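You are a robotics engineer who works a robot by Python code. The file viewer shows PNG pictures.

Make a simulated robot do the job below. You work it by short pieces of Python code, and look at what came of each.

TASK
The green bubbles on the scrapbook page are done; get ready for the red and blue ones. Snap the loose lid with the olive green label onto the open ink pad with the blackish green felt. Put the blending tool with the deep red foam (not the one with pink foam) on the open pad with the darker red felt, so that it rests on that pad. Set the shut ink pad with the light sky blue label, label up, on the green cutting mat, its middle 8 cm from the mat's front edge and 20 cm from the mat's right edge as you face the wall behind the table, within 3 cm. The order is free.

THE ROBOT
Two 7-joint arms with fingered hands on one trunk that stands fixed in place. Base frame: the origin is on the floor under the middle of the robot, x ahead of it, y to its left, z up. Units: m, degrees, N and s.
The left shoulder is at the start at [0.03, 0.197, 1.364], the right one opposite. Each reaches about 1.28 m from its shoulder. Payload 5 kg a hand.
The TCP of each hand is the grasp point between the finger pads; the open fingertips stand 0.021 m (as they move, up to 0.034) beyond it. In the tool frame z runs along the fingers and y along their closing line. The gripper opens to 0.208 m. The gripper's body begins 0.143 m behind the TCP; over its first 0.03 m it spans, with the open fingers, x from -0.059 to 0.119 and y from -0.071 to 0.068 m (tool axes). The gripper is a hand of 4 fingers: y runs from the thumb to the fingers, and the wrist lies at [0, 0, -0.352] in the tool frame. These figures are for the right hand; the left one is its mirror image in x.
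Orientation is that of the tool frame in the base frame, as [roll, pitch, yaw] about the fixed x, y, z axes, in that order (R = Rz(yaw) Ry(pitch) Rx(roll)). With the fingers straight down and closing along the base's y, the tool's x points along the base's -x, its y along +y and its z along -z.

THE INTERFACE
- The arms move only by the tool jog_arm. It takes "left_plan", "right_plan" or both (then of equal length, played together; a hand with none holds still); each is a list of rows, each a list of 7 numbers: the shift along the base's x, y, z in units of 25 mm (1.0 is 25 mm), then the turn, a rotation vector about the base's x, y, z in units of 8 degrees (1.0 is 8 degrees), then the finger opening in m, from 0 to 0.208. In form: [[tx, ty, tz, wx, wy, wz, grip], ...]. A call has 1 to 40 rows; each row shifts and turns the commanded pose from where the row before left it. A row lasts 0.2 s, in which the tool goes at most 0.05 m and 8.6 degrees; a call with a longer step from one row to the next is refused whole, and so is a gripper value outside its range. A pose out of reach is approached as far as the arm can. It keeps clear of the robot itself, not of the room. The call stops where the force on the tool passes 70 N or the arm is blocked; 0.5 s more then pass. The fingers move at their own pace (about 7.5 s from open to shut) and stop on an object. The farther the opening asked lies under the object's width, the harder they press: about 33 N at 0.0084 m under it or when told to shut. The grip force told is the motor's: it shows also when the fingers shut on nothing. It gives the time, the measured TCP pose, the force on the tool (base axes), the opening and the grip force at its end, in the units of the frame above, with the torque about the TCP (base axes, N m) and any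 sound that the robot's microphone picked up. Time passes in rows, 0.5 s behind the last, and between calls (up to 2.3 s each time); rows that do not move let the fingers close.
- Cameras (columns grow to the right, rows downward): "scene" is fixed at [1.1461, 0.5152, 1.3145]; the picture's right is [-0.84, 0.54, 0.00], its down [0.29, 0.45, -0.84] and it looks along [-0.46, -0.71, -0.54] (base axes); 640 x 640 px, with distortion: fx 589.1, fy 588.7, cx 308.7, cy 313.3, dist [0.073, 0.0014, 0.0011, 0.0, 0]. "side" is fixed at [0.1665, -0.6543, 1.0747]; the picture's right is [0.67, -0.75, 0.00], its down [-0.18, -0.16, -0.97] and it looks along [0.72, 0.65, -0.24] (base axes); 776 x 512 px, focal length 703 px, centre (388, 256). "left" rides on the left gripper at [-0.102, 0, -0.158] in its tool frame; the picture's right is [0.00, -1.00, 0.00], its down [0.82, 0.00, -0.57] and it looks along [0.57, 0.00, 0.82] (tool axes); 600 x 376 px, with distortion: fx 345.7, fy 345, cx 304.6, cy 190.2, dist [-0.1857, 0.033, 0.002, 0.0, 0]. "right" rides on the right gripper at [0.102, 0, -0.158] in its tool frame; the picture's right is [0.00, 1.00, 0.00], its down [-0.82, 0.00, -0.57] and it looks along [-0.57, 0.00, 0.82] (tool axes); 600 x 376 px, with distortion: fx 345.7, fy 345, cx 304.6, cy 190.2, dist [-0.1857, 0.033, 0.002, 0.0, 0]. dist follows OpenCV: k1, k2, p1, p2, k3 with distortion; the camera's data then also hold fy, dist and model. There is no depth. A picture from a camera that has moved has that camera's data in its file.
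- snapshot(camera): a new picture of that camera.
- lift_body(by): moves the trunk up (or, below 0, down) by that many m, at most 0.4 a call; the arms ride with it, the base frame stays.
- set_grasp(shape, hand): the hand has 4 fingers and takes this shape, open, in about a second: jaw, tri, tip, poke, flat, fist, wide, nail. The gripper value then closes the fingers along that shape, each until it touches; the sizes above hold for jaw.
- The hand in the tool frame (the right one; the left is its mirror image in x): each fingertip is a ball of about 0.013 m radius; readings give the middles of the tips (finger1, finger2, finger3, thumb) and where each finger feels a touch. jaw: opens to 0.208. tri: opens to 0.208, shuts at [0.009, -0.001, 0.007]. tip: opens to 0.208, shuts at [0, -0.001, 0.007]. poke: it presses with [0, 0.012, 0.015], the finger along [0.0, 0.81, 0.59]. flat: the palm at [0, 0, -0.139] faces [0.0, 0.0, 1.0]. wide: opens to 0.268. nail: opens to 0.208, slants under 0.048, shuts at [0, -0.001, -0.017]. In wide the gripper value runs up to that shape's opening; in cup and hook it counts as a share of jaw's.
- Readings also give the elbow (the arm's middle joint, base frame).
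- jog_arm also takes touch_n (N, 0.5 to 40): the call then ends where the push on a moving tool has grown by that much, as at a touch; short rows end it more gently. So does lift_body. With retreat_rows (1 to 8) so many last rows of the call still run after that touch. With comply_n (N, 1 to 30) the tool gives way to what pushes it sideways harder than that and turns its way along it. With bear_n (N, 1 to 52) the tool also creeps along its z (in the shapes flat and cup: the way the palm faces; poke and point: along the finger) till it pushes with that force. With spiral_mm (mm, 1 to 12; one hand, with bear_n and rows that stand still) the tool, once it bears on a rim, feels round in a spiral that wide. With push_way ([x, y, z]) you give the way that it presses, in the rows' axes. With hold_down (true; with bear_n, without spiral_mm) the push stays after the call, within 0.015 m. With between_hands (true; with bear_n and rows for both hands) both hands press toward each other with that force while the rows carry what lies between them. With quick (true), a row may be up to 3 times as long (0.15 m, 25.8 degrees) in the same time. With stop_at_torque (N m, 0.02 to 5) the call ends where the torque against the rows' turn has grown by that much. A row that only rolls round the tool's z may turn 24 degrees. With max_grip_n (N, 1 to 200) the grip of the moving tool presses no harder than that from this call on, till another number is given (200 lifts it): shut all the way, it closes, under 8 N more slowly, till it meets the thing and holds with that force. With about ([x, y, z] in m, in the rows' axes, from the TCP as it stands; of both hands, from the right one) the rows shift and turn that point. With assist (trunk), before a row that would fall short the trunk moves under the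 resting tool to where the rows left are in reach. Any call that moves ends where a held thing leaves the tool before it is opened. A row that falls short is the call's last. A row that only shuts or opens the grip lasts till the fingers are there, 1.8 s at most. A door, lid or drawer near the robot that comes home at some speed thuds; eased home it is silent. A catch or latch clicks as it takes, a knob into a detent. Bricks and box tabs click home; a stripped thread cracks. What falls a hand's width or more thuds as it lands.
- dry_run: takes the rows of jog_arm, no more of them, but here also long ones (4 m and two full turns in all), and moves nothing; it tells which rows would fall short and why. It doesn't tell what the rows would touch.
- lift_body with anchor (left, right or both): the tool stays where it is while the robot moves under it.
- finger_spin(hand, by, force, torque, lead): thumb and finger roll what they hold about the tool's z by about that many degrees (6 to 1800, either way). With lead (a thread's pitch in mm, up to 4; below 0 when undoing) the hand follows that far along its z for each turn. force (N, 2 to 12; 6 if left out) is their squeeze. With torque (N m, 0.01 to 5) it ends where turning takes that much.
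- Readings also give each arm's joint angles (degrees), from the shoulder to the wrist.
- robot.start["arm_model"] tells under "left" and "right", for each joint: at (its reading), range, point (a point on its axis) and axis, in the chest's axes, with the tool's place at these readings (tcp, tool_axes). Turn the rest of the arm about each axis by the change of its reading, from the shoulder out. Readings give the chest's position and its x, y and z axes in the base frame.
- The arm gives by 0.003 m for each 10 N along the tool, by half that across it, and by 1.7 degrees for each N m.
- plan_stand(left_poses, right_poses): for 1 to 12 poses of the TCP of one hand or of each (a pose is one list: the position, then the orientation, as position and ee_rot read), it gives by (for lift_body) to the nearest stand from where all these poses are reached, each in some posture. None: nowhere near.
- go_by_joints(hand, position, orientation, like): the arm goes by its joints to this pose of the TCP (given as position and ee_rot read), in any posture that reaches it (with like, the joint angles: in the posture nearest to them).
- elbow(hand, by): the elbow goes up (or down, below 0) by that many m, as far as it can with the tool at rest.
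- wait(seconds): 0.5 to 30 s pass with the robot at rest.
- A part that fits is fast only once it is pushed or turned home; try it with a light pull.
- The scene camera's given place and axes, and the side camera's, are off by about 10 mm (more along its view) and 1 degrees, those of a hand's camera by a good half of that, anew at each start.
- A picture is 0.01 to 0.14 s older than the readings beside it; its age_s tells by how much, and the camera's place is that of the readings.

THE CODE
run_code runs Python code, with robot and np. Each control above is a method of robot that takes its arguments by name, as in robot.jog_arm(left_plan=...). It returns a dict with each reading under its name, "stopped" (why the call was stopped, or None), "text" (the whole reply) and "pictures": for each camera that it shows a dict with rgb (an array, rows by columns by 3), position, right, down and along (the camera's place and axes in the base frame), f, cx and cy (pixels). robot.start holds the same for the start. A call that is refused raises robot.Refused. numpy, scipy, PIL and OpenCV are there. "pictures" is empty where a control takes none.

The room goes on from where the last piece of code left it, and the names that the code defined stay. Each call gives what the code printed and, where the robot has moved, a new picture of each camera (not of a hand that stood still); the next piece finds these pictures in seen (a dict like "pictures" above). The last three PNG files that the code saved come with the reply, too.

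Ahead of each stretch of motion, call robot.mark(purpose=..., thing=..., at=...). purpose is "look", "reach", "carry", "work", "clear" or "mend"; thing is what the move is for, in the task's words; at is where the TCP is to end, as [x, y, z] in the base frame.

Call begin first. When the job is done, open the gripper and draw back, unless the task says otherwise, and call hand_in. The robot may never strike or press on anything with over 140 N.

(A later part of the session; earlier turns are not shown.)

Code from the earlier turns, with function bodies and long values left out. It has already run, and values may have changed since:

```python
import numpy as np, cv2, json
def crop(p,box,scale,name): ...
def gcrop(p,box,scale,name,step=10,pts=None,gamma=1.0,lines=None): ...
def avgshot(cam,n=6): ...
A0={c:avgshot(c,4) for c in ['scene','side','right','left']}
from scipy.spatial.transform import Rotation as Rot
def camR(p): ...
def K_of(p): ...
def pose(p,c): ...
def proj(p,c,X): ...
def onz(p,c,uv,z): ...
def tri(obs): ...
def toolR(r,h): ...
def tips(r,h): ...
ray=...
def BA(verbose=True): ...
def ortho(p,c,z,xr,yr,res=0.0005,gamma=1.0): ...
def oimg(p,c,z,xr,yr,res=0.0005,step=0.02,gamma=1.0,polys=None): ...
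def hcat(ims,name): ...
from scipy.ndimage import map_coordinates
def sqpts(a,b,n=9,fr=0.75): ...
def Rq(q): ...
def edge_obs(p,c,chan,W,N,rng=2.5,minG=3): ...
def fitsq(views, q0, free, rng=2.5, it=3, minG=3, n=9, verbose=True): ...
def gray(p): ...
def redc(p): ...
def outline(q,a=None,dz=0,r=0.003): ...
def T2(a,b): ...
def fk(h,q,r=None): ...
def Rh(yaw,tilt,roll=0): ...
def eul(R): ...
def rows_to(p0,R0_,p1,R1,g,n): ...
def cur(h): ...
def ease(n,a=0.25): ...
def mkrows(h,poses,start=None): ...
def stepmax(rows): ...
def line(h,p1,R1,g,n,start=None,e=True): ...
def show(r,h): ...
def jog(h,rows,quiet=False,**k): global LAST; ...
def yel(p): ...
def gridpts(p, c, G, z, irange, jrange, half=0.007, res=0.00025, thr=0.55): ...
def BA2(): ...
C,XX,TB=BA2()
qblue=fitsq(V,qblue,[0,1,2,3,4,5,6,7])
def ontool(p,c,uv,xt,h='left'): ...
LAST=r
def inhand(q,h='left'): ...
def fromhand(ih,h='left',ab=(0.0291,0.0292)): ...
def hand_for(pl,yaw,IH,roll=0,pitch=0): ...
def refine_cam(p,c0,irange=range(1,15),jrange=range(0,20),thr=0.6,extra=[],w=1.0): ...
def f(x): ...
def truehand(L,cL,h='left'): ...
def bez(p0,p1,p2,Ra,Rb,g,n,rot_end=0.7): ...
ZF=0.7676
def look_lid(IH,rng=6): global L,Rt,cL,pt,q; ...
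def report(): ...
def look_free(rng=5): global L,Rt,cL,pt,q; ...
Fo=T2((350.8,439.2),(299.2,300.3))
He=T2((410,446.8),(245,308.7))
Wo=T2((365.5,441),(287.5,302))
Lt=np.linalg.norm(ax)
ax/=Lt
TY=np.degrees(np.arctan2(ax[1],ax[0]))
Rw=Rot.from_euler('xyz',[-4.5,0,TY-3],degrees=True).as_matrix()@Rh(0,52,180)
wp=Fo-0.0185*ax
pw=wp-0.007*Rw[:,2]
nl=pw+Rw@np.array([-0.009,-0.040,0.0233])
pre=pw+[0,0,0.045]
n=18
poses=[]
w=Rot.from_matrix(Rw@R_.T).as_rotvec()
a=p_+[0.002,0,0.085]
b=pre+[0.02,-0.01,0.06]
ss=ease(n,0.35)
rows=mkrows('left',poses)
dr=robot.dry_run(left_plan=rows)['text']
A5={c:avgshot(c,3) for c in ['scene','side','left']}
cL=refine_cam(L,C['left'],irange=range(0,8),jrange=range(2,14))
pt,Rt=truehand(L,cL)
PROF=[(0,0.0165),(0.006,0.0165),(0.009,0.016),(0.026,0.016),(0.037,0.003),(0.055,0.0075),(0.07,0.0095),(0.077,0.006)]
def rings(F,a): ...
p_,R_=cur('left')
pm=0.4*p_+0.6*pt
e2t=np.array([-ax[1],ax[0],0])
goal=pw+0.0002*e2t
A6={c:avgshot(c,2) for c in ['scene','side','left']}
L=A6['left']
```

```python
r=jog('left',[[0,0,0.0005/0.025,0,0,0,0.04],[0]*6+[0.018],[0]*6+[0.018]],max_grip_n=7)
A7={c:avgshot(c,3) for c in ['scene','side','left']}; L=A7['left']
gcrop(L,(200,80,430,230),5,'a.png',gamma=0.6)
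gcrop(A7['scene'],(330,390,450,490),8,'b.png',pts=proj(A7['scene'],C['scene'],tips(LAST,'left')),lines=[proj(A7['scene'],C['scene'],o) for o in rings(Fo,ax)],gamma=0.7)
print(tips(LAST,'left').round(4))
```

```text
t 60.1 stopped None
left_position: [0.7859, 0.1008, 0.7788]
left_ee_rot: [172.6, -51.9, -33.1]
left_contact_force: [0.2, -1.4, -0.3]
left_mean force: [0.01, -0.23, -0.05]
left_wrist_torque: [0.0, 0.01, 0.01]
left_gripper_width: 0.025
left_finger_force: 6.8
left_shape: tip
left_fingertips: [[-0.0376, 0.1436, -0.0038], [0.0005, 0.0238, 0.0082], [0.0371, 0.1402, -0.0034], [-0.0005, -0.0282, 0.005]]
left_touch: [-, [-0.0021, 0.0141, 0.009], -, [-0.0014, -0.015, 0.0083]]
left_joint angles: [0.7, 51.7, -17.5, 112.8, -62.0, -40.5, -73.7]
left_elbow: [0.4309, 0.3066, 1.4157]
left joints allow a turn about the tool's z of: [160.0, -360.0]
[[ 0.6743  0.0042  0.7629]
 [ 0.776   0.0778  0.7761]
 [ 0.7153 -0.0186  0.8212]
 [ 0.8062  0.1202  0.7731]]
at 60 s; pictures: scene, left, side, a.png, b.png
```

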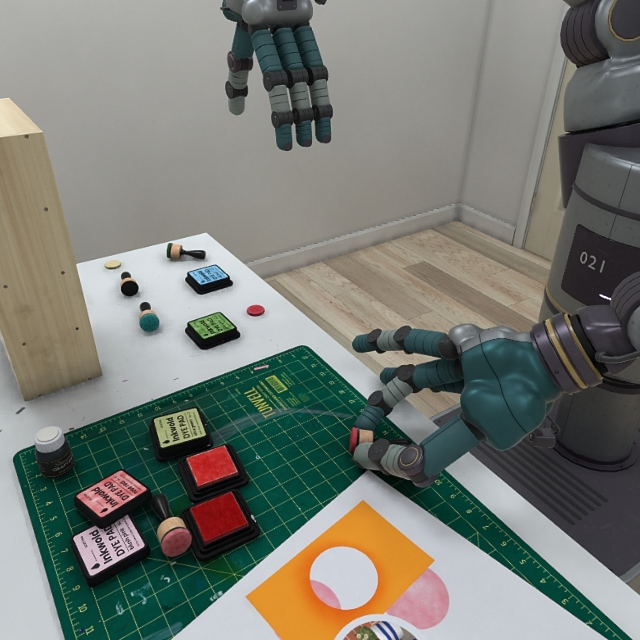

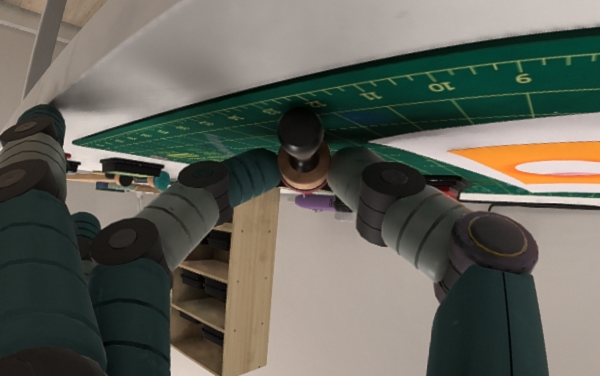

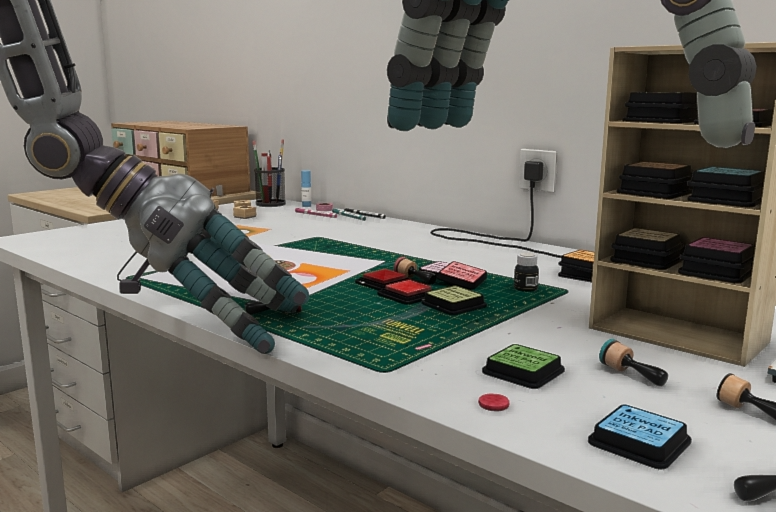

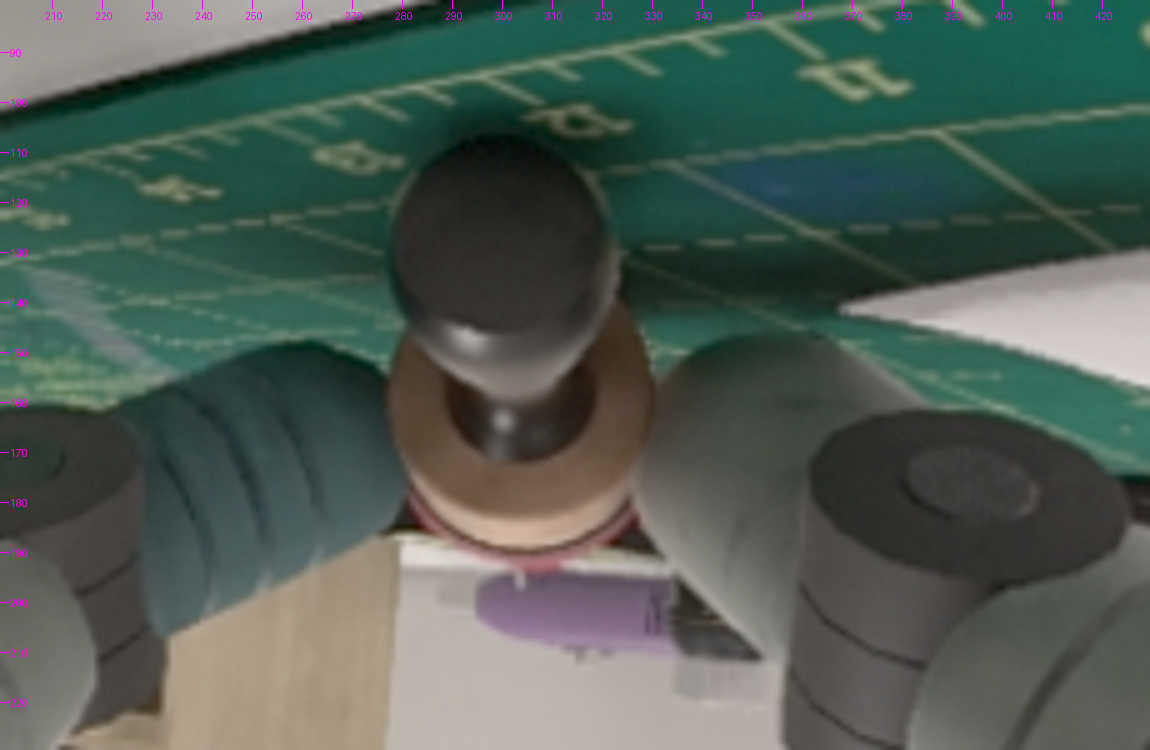

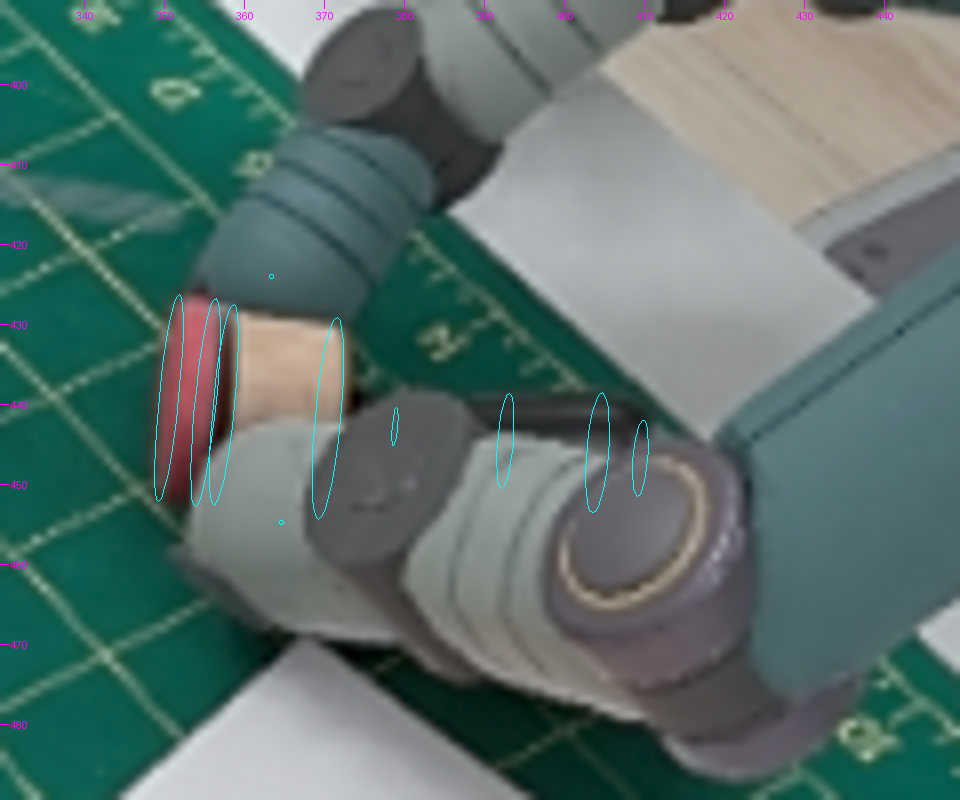

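```python
p_,R_=cur('left')
def on_depth(p,c,uv,X):
    t,v=ray(p,c,uv); return t+v*((X-t)@v)
W1=on_depth(L,C['left'],(303.7,160),Fo-0.026*ax); W2=on_depth(L,C['left'],(300.6,129),Fo-0.072*ax)
a_w=(W1-W2)/np.linalg.norm(W1-W2)
Ft=R_.T@(W1+0.026*a_w-p_); at=R_.T@a_w
print(Ft,at,R_.T@(Fo-p_),R_.T@ax)
at=(at+R_.T@ax); at/=np.linalg.norm(at)
DP=np.array([0.9977,0.0982])
def upright(at,yaw):
    Rb=Rh(yaw,44,0); v=Rb@at; d=np.array([0,0,-1.]); k=np.cross(v,d)
    return Rot.from_rotvec(k/np.linalg.norm(k)*np.arcsin(np.linalg.norm(k))).as_matrix()@Rb
Ru=upright(at,-22); pu=np.r_[DP,ZF+0.022]-Ru@Ft; print(pu,eul(Ru))
n=34; poses=[]
D0=Rot.from_matrix(R_@Rh(-39,52,180).T).as_rotvec(); D1=Rot.from_matrix(Ru@Rh(-22,44,0).T).as_rotvec()
a=p_+[0,0,0.11]; b=pu+[-0.07,0,0.06]
ts=ease(n,0.15); us=np.r_[np.zeros(3),ease(n-5,0.15),np.ones(2)]
for s,u in zip(ts,us):
    R=Rot.from_rotvec(D0*(1-u)+D1*u).as_matrix()@Rh(-39+17*u,52-8*u,180*(1-u))
    poses.append(((1-s)**3*p_+3*s*(1-s)**2*a+3*s*s*(1-s)*b+s**3*pu,R,0.018))
rows=mkrows('left',poses); print(stepmax(rows))
KP=np.array([[-0.037,0.115,0.008],[0.037,0.115,0.008],Ft,Ft-0.077*at,[0,-0.1,-0.08],[-0.119,0,-0.143]])
for p,R,g in poses[::3]+poses[-1:]: print((KP@R.T+p).round(3).tolist())
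print(robot.dry_run(left_plan=rows+[[0,0,-1,0,0,0,0.018]])['text'])
```

```text
[ 0.00933889 -0.00079738  0.0216307 ] [ 0.71902316 -0.02699785  0.69446152] [0.00637454 0.00036187 0.02358549] [ 0.69486936 -0.03402203  0.71833075]
[0.98968072 0.10157644 0.81150956] [177.52687604099538, 44.995605746989426, 156.26642980045528]
(np.float64(0.0095), np.float64(7.28))
[[0.699, 0.02, 0.756], [0.738, -0.005, 0.814], [0.804, 0.087, 0.775], [0.743, 0.132, 0.765], [0.802, 0.221, 0.821], [0.641, 0.217, 0.774]]
[[0.702, 0.018, 0.778], [0.742, -0.005, 0.836], [0.806, 0.087, 0.795], [0.744, 0.131, 0.785], [0.803, 0.222, 0.84], [0.641, 0.215, 0.795]]
[[0.727, 0.002, 0.826], [0.778, -0.005, 0.88], [0.816, 0.09, 0.817], [0.746, 0.12, 0.813], [0.791, 0.227, 0.845], [0.63, 0.184, 0.827]]
[[0.773, -0.009, 0.875], [0.831, 0.008, 0.917], [0.832, 0.094, 0.833], [0.756, 0.105, 0.837], [0.775, 0.224, 0.841], [0.631, 0.141, 0.865]]
[[0.829, -0.005, 0.911], [0.886, 0.035, 0.938], [0.851, 0.097, 0.841], [0.776, 0.09, 0.859], [0.762, 0.208, 0.838], [0.651, 0.1, 0.903]]
[[0.89, 0.014, 0.934], [0.936, 0.072, 0.942], [0.872, 0.1, 0.844], [0.806, 0.079, 0.876], [0.756, 0.181, 0.837], [0.69, 0.067, 0.94]]
[[0.947, 0.046, 0.942], [0.975, 0.114, 0.931], [0.895, 0.102, 0.842], [0.842, 0.072, 0.889], [0.76, 0.147, 0.84], [0.743, 0.046, 0.973]]
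[[0.995, 0.087, 0.934], [1.001, 0.155, 0.906], [0.919, 0.102, 0.835], [0.882, 0.071, 0.895], [0.778, 0.109, 0.847], [0.803, 0.04, 0.997]]
[[1.029, 0.13, 0.913], [1.012, 0.189, 0.871], [0.943, 0.102, 0.825], [0.922, 0.077, 0.895], [0.808, 0.073, 0.856], [0.866, 0.051, 1.012]]
[[1.047, 0.17, 0.879], [1.01, 0.211, 0.829], [0.967, 0.1, 0.812], [0.959, 0.087, 0.887], [0.848, 0.044, 0.867], [0.922, 0.075, 1.014]]
[[1.054, 0.194, 0.845], [1.007, 0.217, 0.792], [0.988, 0.098, 0.797], [0.988, 0.097, 0.874], [0.888, 0.029, 0.871], [0.961, 0.101, 1.004]]
[[1.062, 0.196, 0.836], [1.014, 0.217, 0.783], [0.998, 0.098, 0.79], [0.998, 0.098, 0.867], [0.899, 0.028, 0.865], [0.972, 0.103, 0.997]]
[[1.062, 0.196, 0.836], [1.014, 0.217, 0.783], [0.998, 0.098, 0.79], [0.998, 0.098, 0.867], [0.899, 0.028, 0.865], [0.972, 0.103, 0.997]]
every row is in reach
left fingertips at the last pose, as now bent (base frame): [[1.066, 0.225, 0.819], [1.004, 0.122, 0.781], [1.016, 0.243, 0.767], [0.983, 0.074, 0.782]]
at 60 s; pictures: scene, side
```

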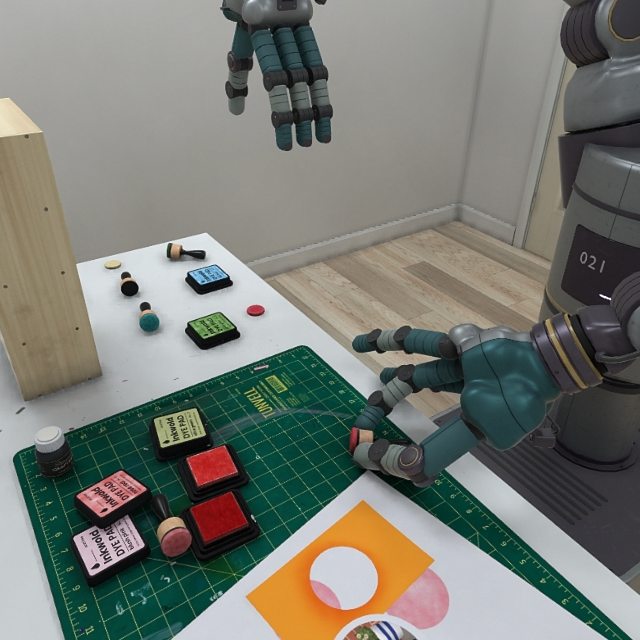

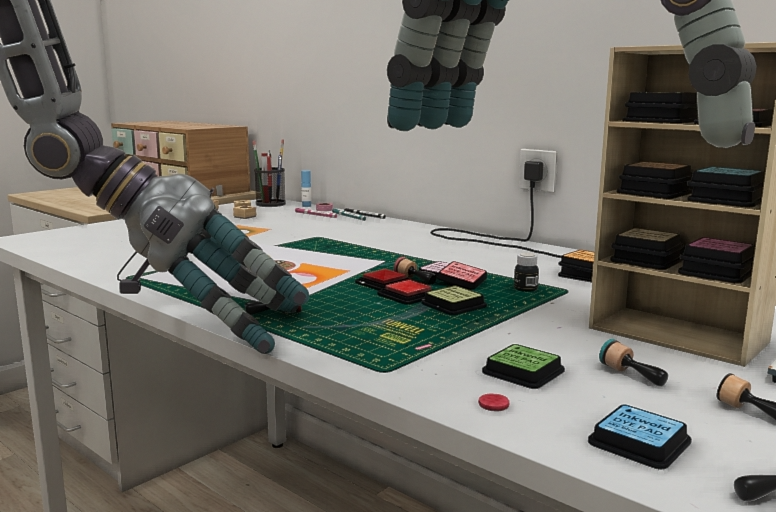

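```python
a=p_+[0,0,0.085]; b=pu+[-0.07,0,0.03]; poses=[]
for s,u in zip(ts,us):
    R=Rot.from_rotvec(D0*(1-u)+D1*u).as_matrix()@Rh(-39+17*u,52-8*u,180*(1-u))
    poses.append(((1-s)**3*p_+3*s*(1-s)**2*a+3*s*s*(1-s)*b+s**3*pu,R,0.018))
robot.mark(purpose="carry",thing="blending tool with the deep red foam",at=(pu-[0,0,0.022]).round(3).tolist())
r=jog('left',mkrows('left',poses))
A8={c:avgshot(c,3) for c in ['scene','side','left']}; L=A8['left']
p_,R_=cur('left'); Fw=p_+R_@Ft; aw=R_@at; print(Fw,aw)
qd=np.r_[DP,ZF,0,0,-2.2,0.025,0.025]
gcrop(L,(200,80,430,260),5,'a.png',gamma=0.6,lines=[proj(L,C['left'],outline(qd,r=0.001))])
gcrop(A8['scene'],(140,430,290,570),7,'b.png',lines=[proj(A7['scene'],C['scene'],o) for o in rings(Fw,aw)+[outline(qd,r=.001)]],gamma=0.7)
gcrop(A8['side'],(330,195,450,300),8,'c.png',lines=[proj(A7['side'],C['side'],o) for o in rings(Fw,aw)+[outline(qd,r=.001)]],gamma=0.7)
```

```text
t 67.3 stopped None
left_position: [0.9902, 0.101, 0.8105]
left_ee_rot: [177.2, 44.6, 156.0]
left_contact_force: [0.9, 0.3, 0.0]
left_wrist_torque: [-0.01, 0.02, -0.01]
left_gripper_width: 0.025
left_finger_force: 7.2
left_shape: tip
left_fingertips: [[-0.0368, 0.1252, 0.0057], [0.0005, 0.0238, 0.0082], [0.0374, 0.1251, 0.0058], [-0.0005, -0.0282, 0.005]]
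left_touch: [-, [-0.0023, 0.0134, 0.0099], -, [-0.0025, -0.0151, 0.0083]]
left_joint angles: [4.4, 57.2, 3.2, 86.2, 13.6, -5.2, 41.9]
left_elbow: [0.4545, 0.3054, 1.3748]
left joints allow a turn about the tool's z of: [360.0, -250.0]
[0.9981146  0.09776105 0.7885317 ] [-0.00467409  0.00649721 -0.99996797]
at 67 s; pictures: scene, left, side, a.png, b.png, c.png
```

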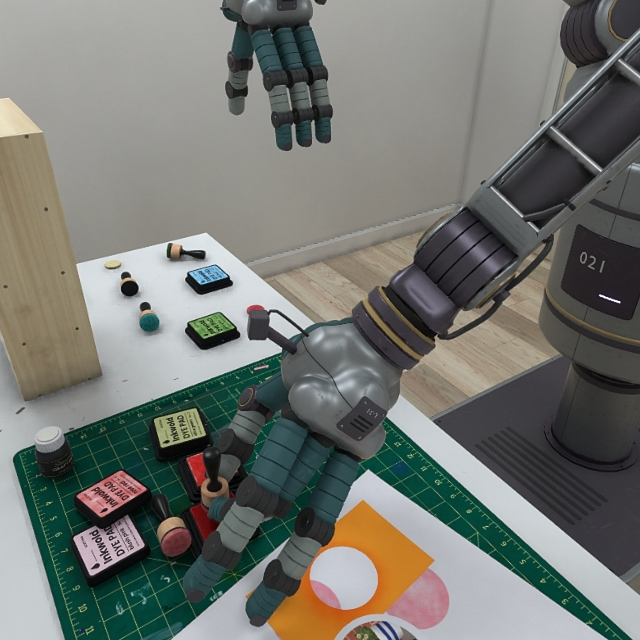

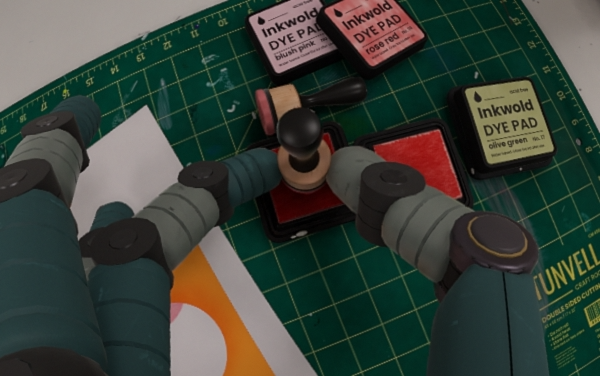

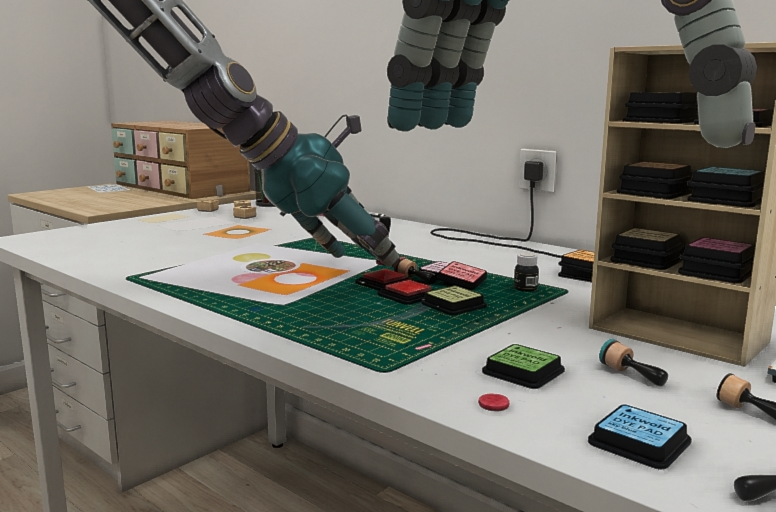

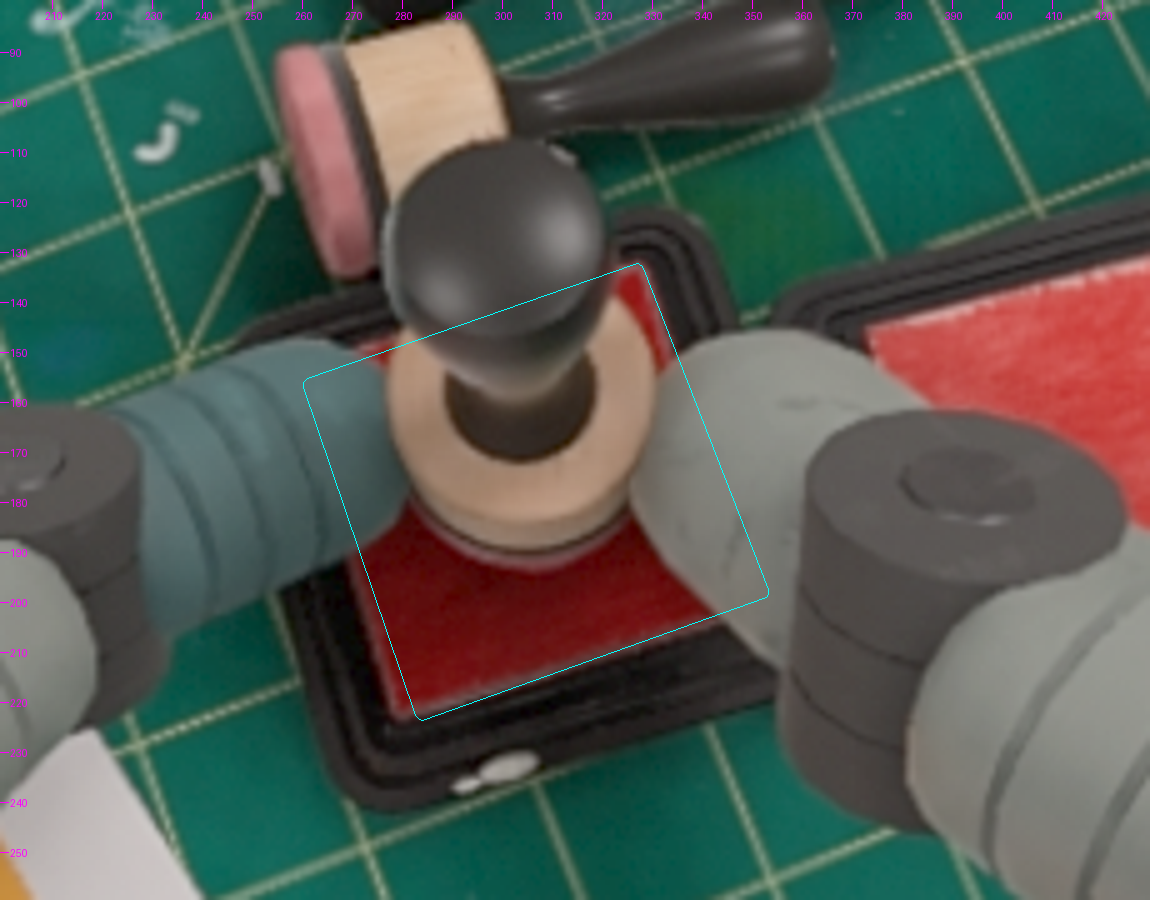

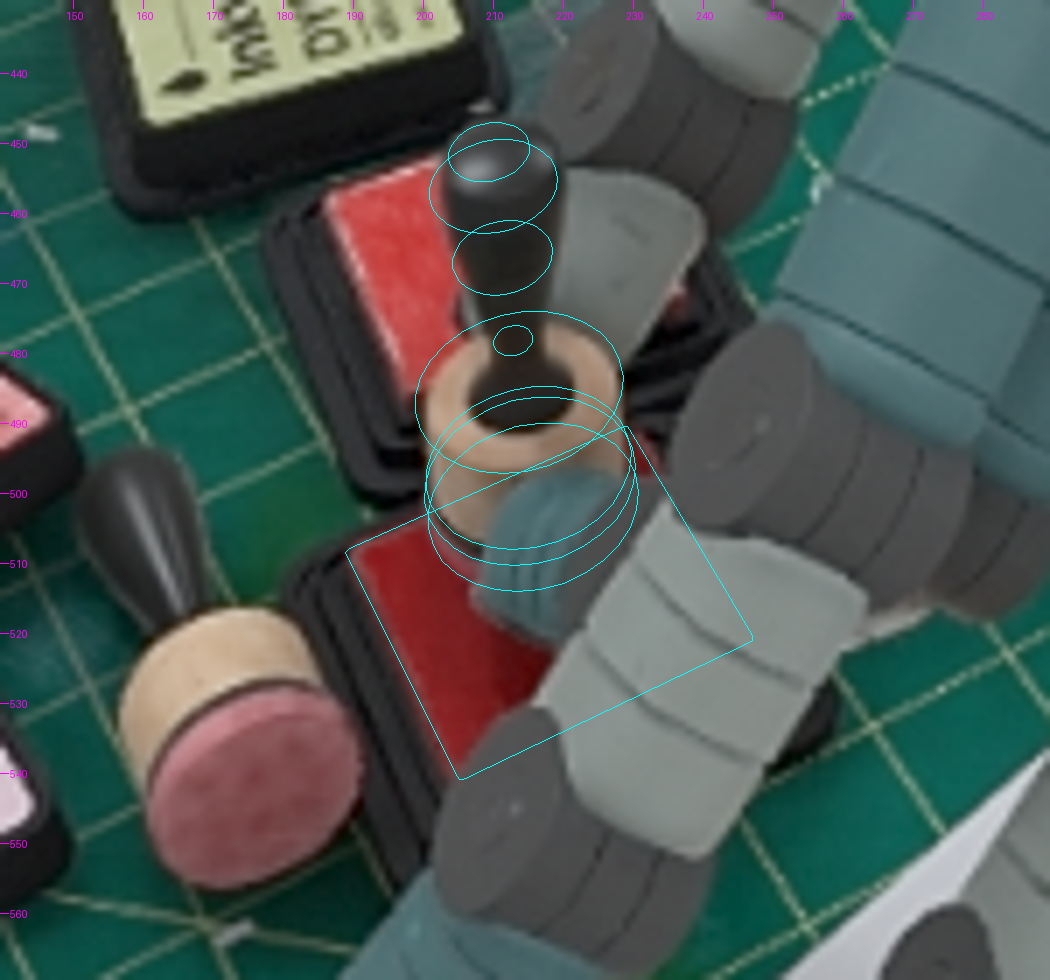

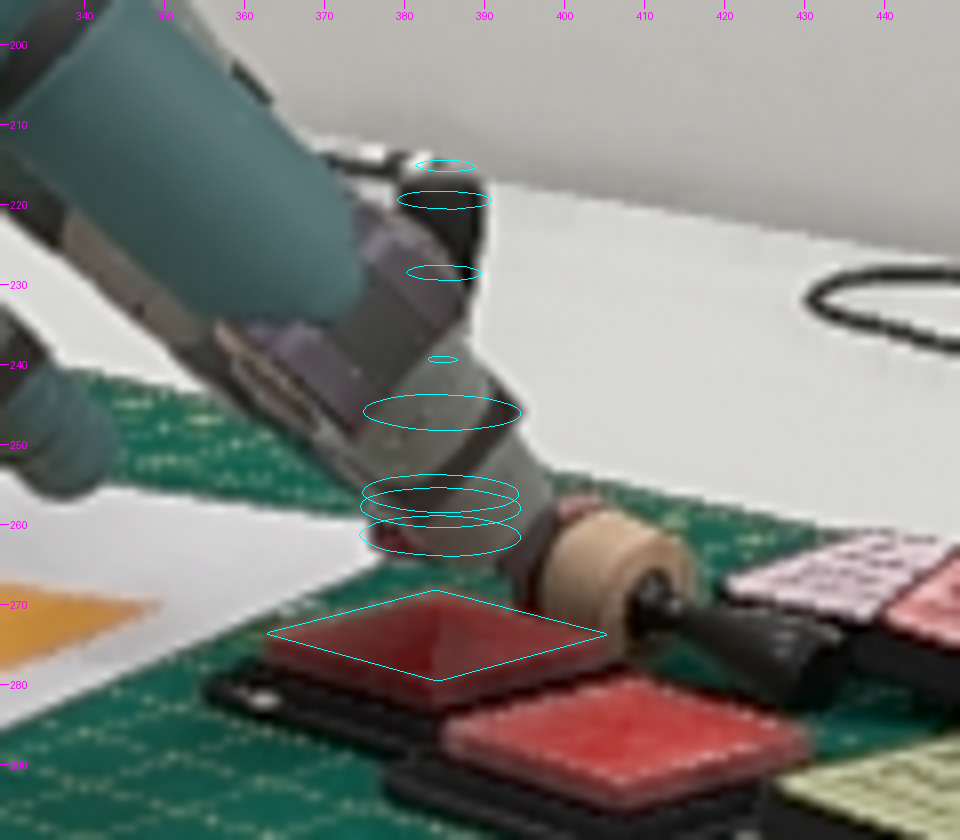

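```python
fwd=np.array([np.cos(np.radians(-22)),np.sin(np.radians(-22)),0])
R1=Rot.from_rotvec(np.radians(1.8)*fwd).as_matrix()@R_
p1=np.r_[Fw[:2],ZF-0.002]-R1@Ft
print((np.array(LAST['left_fingertips'])@R1.T+p1).round(4))
r=jog('left',mkrows('left',bez(p_,(p_+p1)/2,p1,R_,R1,0.018,10)),touch_n=2)
A9={c:avgshot(c,3) for c in ['scene','side','left']}; L=A9['left']
p_,R_=cur('left'); Fw=p_+R_@Ft; aw=R_@at; print(Fw,aw,tips(LAST,'left').round(4))
gcrop(A9['scene'],(140,430,290,570),7,'b.png',gamma=0.7)
gcrop(A9['side'],(330,195,450,300),8,'c.png',gamma=0.7)
```

```text
[[1.0643 0.2035 0.8176]
 [1.004  0.1207 0.783 ]
 [1.0166 0.2264 0.7655]
 [0.9831 0.073  0.7825]]
t 69.9 stopped stopped in row 10 (left hand): the force on the tool changed by as much as was asked; the commanded pose now lies on the row's line, as far along as the tool got
left_position: [0.9913, 0.0996, 0.7897]
left_ee_rot: [174.7, 44.6, 154.3]
left_contact_force: [0.6, -0.3, 1.3]
left_wrist_torque: [0.02, 0.01, 0.03]
left_gripper_width: 0.0251
left_finger_force: 7.0
left_shape: tip
left_fingertips: [[-0.0368, 0.1252, 0.0057], [0.0005, 0.0238, 0.0082], [0.0374, 0.1251, 0.0058], [-0.0005, -0.0282, 0.005]]
left_touch: [-, [-0.0018, 0.0143, 0.0088], -, [-0.002, -0.015, 0.0079]]
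left_joint angles: [3.8, 59.0, 2.4, 86.1, 13.3, -7.6, 41.4]
left_elbow: [0.4633, 0.2924, 1.3588]
left joints allow a turn about the tool's z of: [360.0, -250.0]
stopped in row 10 (left hand): the force on the tool changed by as much as was asked; the commanded pose now lies on the row's line, as far along as the tool got
[0.99950412 0.09698788 0.76775445] [ 0.00835828  0.03468219 -0.99936344] [[1.0655 0.2028 0.8197]
 [1.0054 0.12   0.7851]
 [1.0179 0.2256 0.7676]
 [0.9844 0.0723 0.7847]]
at 70 s; pictures: scene, left, side, b.png, c.png
```

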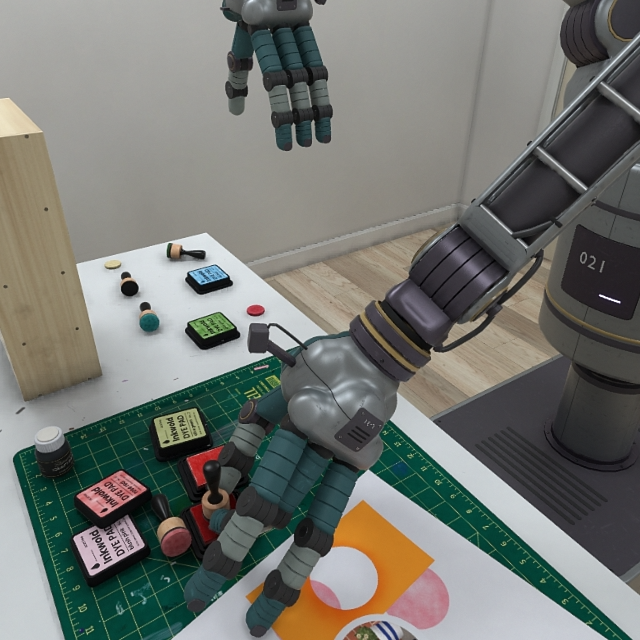

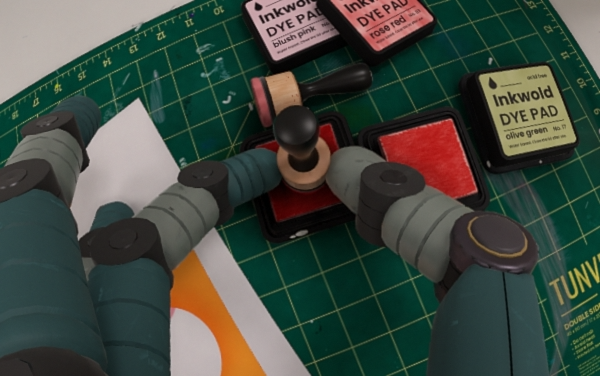

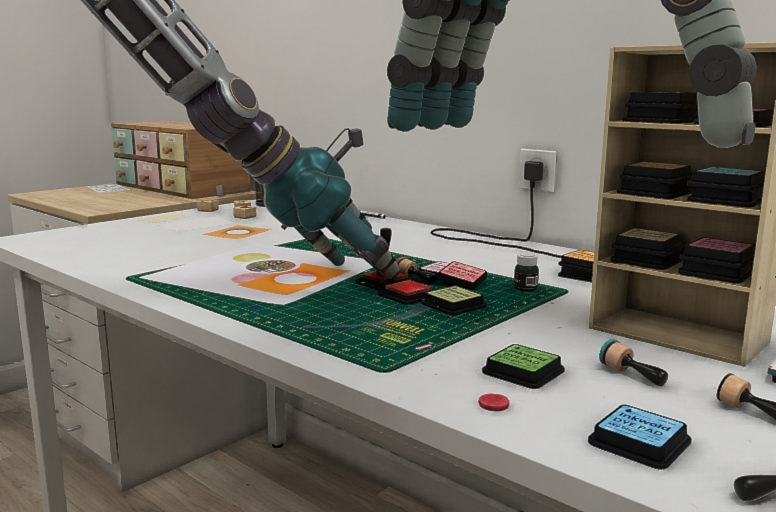

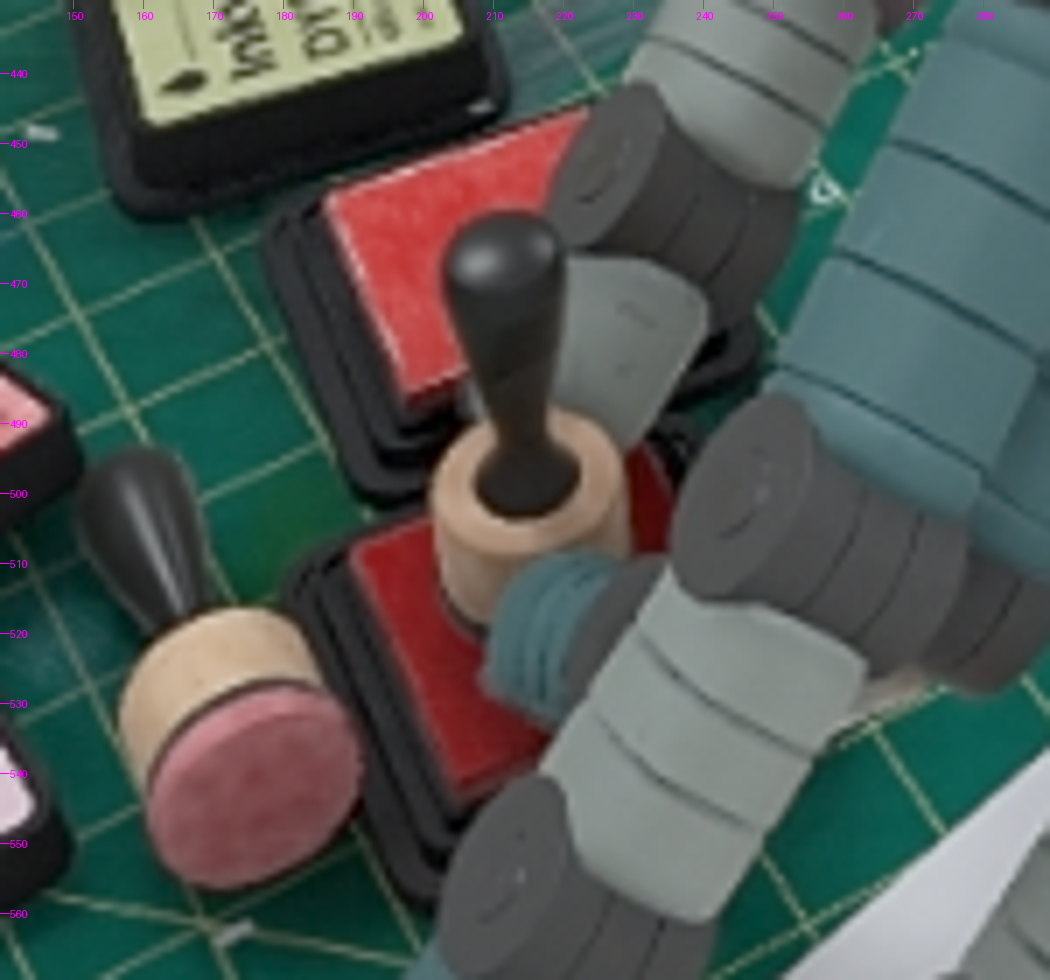

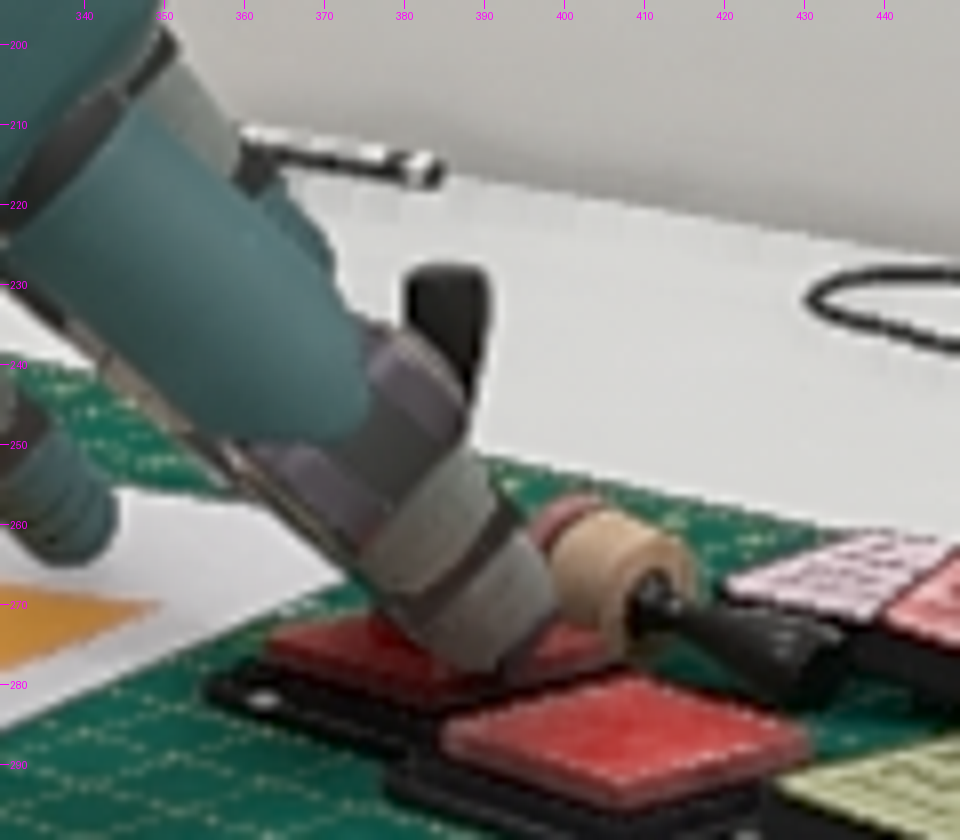

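```python
for nm,uv,z in [('green tool end',(207,124),0.759),('green tool neck',(195,144),0.763),('green tool head',(188,155),0.765),('black tool',(258,218),0.765)]:
    print(nm,onz(A0['right'],C['right'],uv,z).round(3))
# mat edges from the scene picture
g=gray(A0['scene'])
def edge_along(P0,P1):
    s=np.linspace(0,1,200); W=np.outer(1-s,P0)+np.outer(s,P1); uv=proj(A0['scene'],C['scene'],W)
    v=map_coordinates(g,[uv[:,1],uv[:,0]],order=1); return W[np.argmax(v>(v[:20].mean()+v[-20:].mean())/2)]
print([edge_along([0.73,y,TB[3]],[0.71,y,TB[3]]).round(4).tolist() for y in(-0.1,0.03,0.2)])
print([edge_along([x,-0.14,TB[3]],[x,-0.165,TB[3]]).round(4).tolist() for x in(0.77,0.8,0.9)])
robot.mark(purpose="clear",thing="blending tool with the deep red foam",at=[0.78,0.34,0.96])
p_,R_=cur('left'); back=p_-0.05*R_[:,2]
poses=[(p_,R_,0.046)]+[(p_-d*R_[:,2],R_,0.046 if d<0.01 else 0.06) for d in(0.002,0.007,0.016,0.03,0.05)]
park=np.array([0.78,0.34,0.96]); c1=back-0.12*R_[:,2]
for s in np.sin(np.arange(1,14)/13*np.pi/2):
    poses.append(((1-s)**2*back+2*s*(1-s)*c1+s*s*park,R_,0.12))
rows=mkrows('left',poses); print(stepmax(rows))
r=jog('left',rows)
pb=np.array([qblue[0],qblue[1],0.7742]); Rb=Rh(0.3,0,0)
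robot.mark(purpose="reach",thing="shut ink pad with the light sky blue label",at=pb.round(3).tolist())
pr,Rr=cur('right')
r=jog('right',mkrows('right',bez(pr,pb+[0,0,0.16],pb+[0,0,0.04],Rr,Rb,0.082,21)))
```

```text
green tool end [ 0.741 -0.531  0.759]
green tool neck [ 0.771 -0.553  0.763]
green tool head [ 0.788 -0.566  0.765]
black tool [ 0.909 -0.47   0.765]
[[0.7243, -0.1, 0.7527], [0.724, 0.03, 0.7527], [0.7233, 0.2, 0.7527]]
[[0.77, -0.1494, 0.7527], [0.8, -0.1495, 0.7527], [0.9, -0.1485, 0.7527]]
(np.float64(0.0335), np.float64(0.0))
t 75.3 stopped None
left_position: [0.7785, 0.341, 0.9613]
left_ee_rot: [174.7, 44.6, 154.3]
left_contact_force: [-0.4, 0.4, -0.4]
left_wrist_torque: [0.0, 0.01, 0.01]
left_gripper_width: 0.1191
left_finger_force: 0.1
left_shape: tip
left_fingertips: [[-0.0374, 0.164, -0.0185], [0.0004, 0.0716, 0.008], [0.0367, 0.1643, -0.0194], [0.0004, -0.0751, 0.0057]]
left_joint angles: [46.9, 26.2, 31.5, 116.8, -1.7, 0.0, 37.3]
left_elbow: [0.2125, 0.492, 1.5087]
left joints allow a turn about the tool's z of: [360.0, -300.0]
t 80.8 stopped None
right_position: [0.7682, -0.4301, 0.8157]
right_ee_rot: [-179.9, -0.1, -179.9]
right_contact_force: [-0.1, 0.1, -0.3]
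right_wrist_torque: [0.01, 0.04, 0.03]
right_gripper_width: 0.0817
right_finger_force: 0.1
right_shape: jaw
right_fingertips: [[0.037, 0.0534, 0.0083], [0.0004, 0.0518, 0.0077], [-0.0377, 0.0534, 0.0082], [-0.0004, -0.0564, 0.0057]]
right_joint angles: [25.7, 47.9, 15.1, 77.7, -37.7, 55.6, -84.2]
right_elbow: [0.3807, -0.4425, 1.3908]
right joints allow a turn about the tool's z of: [310.0, -100.0]
at 81 s; pictures: scene, right, left, side
```

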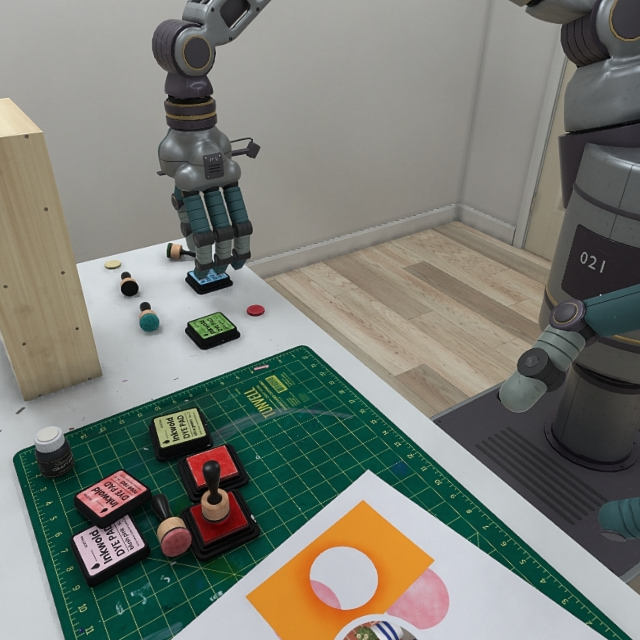

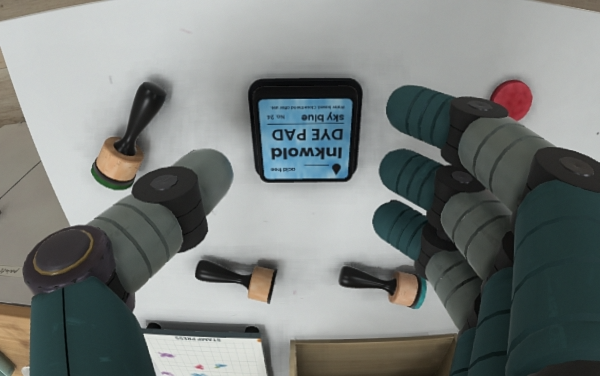

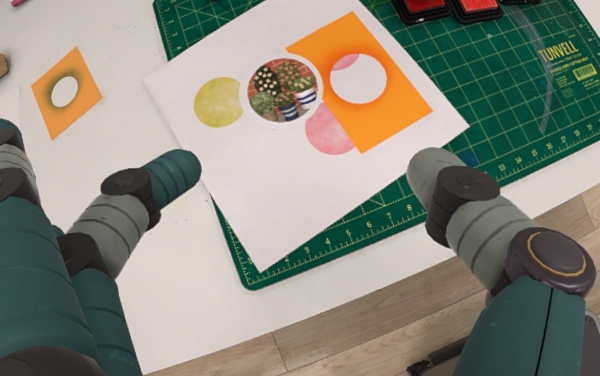

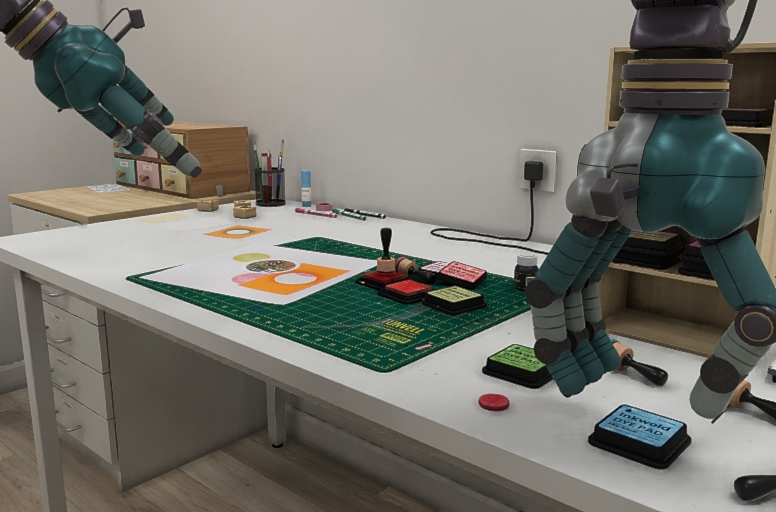

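```python
Rp_=avgshot('right',2)
qb=fitsq([(Rp_,C['right'],gray(Rp_))],qblue,[0,1,5],rng=8)
pr,Rr=cur('right'); goal=np.array([qb[0],qb[1],0.7742])
r=jog('right',mkrows('right',bez(pr,goal+[0,0,0.025],goal,Rr,Rb,0.080,9)),touch_n=3)
if LAST['right_position'][2]<0.778:
    r=jog('right',[[0]*6+[0.05]]*3,max_grip_n=12)
print(tips(LAST,'right').round(4))
```

```text
n [36] rms 0.35 [0.7692, -0.4303, 0.7677, 0.2254, -0.1179, 0.3904, 0.0289, 0.0291]
t 83.3 stopped None
right_position: [0.7704, -0.4293, 0.7738]
right_ee_rot: [179.5, 0.0, -179.6]
right_contact_force: [-0.2, 0.0, -0.5]
right_wrist_torque: [0.03, -0.02, -0.03]
right_gripper_width: 0.0802
right_finger_force: 0.0
right_shape: jaw
right_fingertips: [[0.037, 0.0534, 0.0083], [0.0004, 0.0518, 0.0077], [-0.0377, 0.0534, 0.0082], [-0.0005, -0.0549, 0.0047]]
right_joint angles: [26.4, 51.0, 14.4, 77.1, -38.4, 52.9, -84.5]
right_elbow: [0.3939, -0.4444, 1.3674]
right joints allow a turn about the tool's z of: [310.0, -100.0]
t 84.6 stopped None
right_position: [0.7704, -0.4292, 0.7738]
right_ee_rot: [179.5, 0.0, -179.6]
right_contact_force: [1.1, 0.1, 0.0]
right_mean force: [-0.06, -0.28, 0.14]
right_wrist_torque: [0.0, 0.02, 0.0]
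right_gripper_width: 0.0622
right_finger_force: 11.7
right_shape: jaw
right_fingertips: [[0.0373, 0.0431, 0.0077], [-0.0007, 0.0439, 0.0088], [-0.0368, 0.0422, 0.0081], [0.0003, -0.0455, 0.0052]]
right_touch: [[0.0314, 0.0335, 0.0083], [-0.0003, 0.0334, 0.0084], [-0.0301, 0.0326, 0.0075], [0.0, -0.0331, 0.0077]]
right_joint angles: [26.4, 51.0, 14.4, 77.2, -38.4, 52.8, -84.5]
right_elbow: [0.3908, -0.4475, 1.3682]
right joints allow a turn about the tool's z of: [310.0, -100.0]
[[ 0.7328 -0.3863  0.7665]
 [ 0.7708 -0.3852  0.7654]
 [ 0.8069 -0.3867  0.7661]
 [ 0.7704 -0.4747  0.7682]]
at 85 s; pictures: scene, right, side
```

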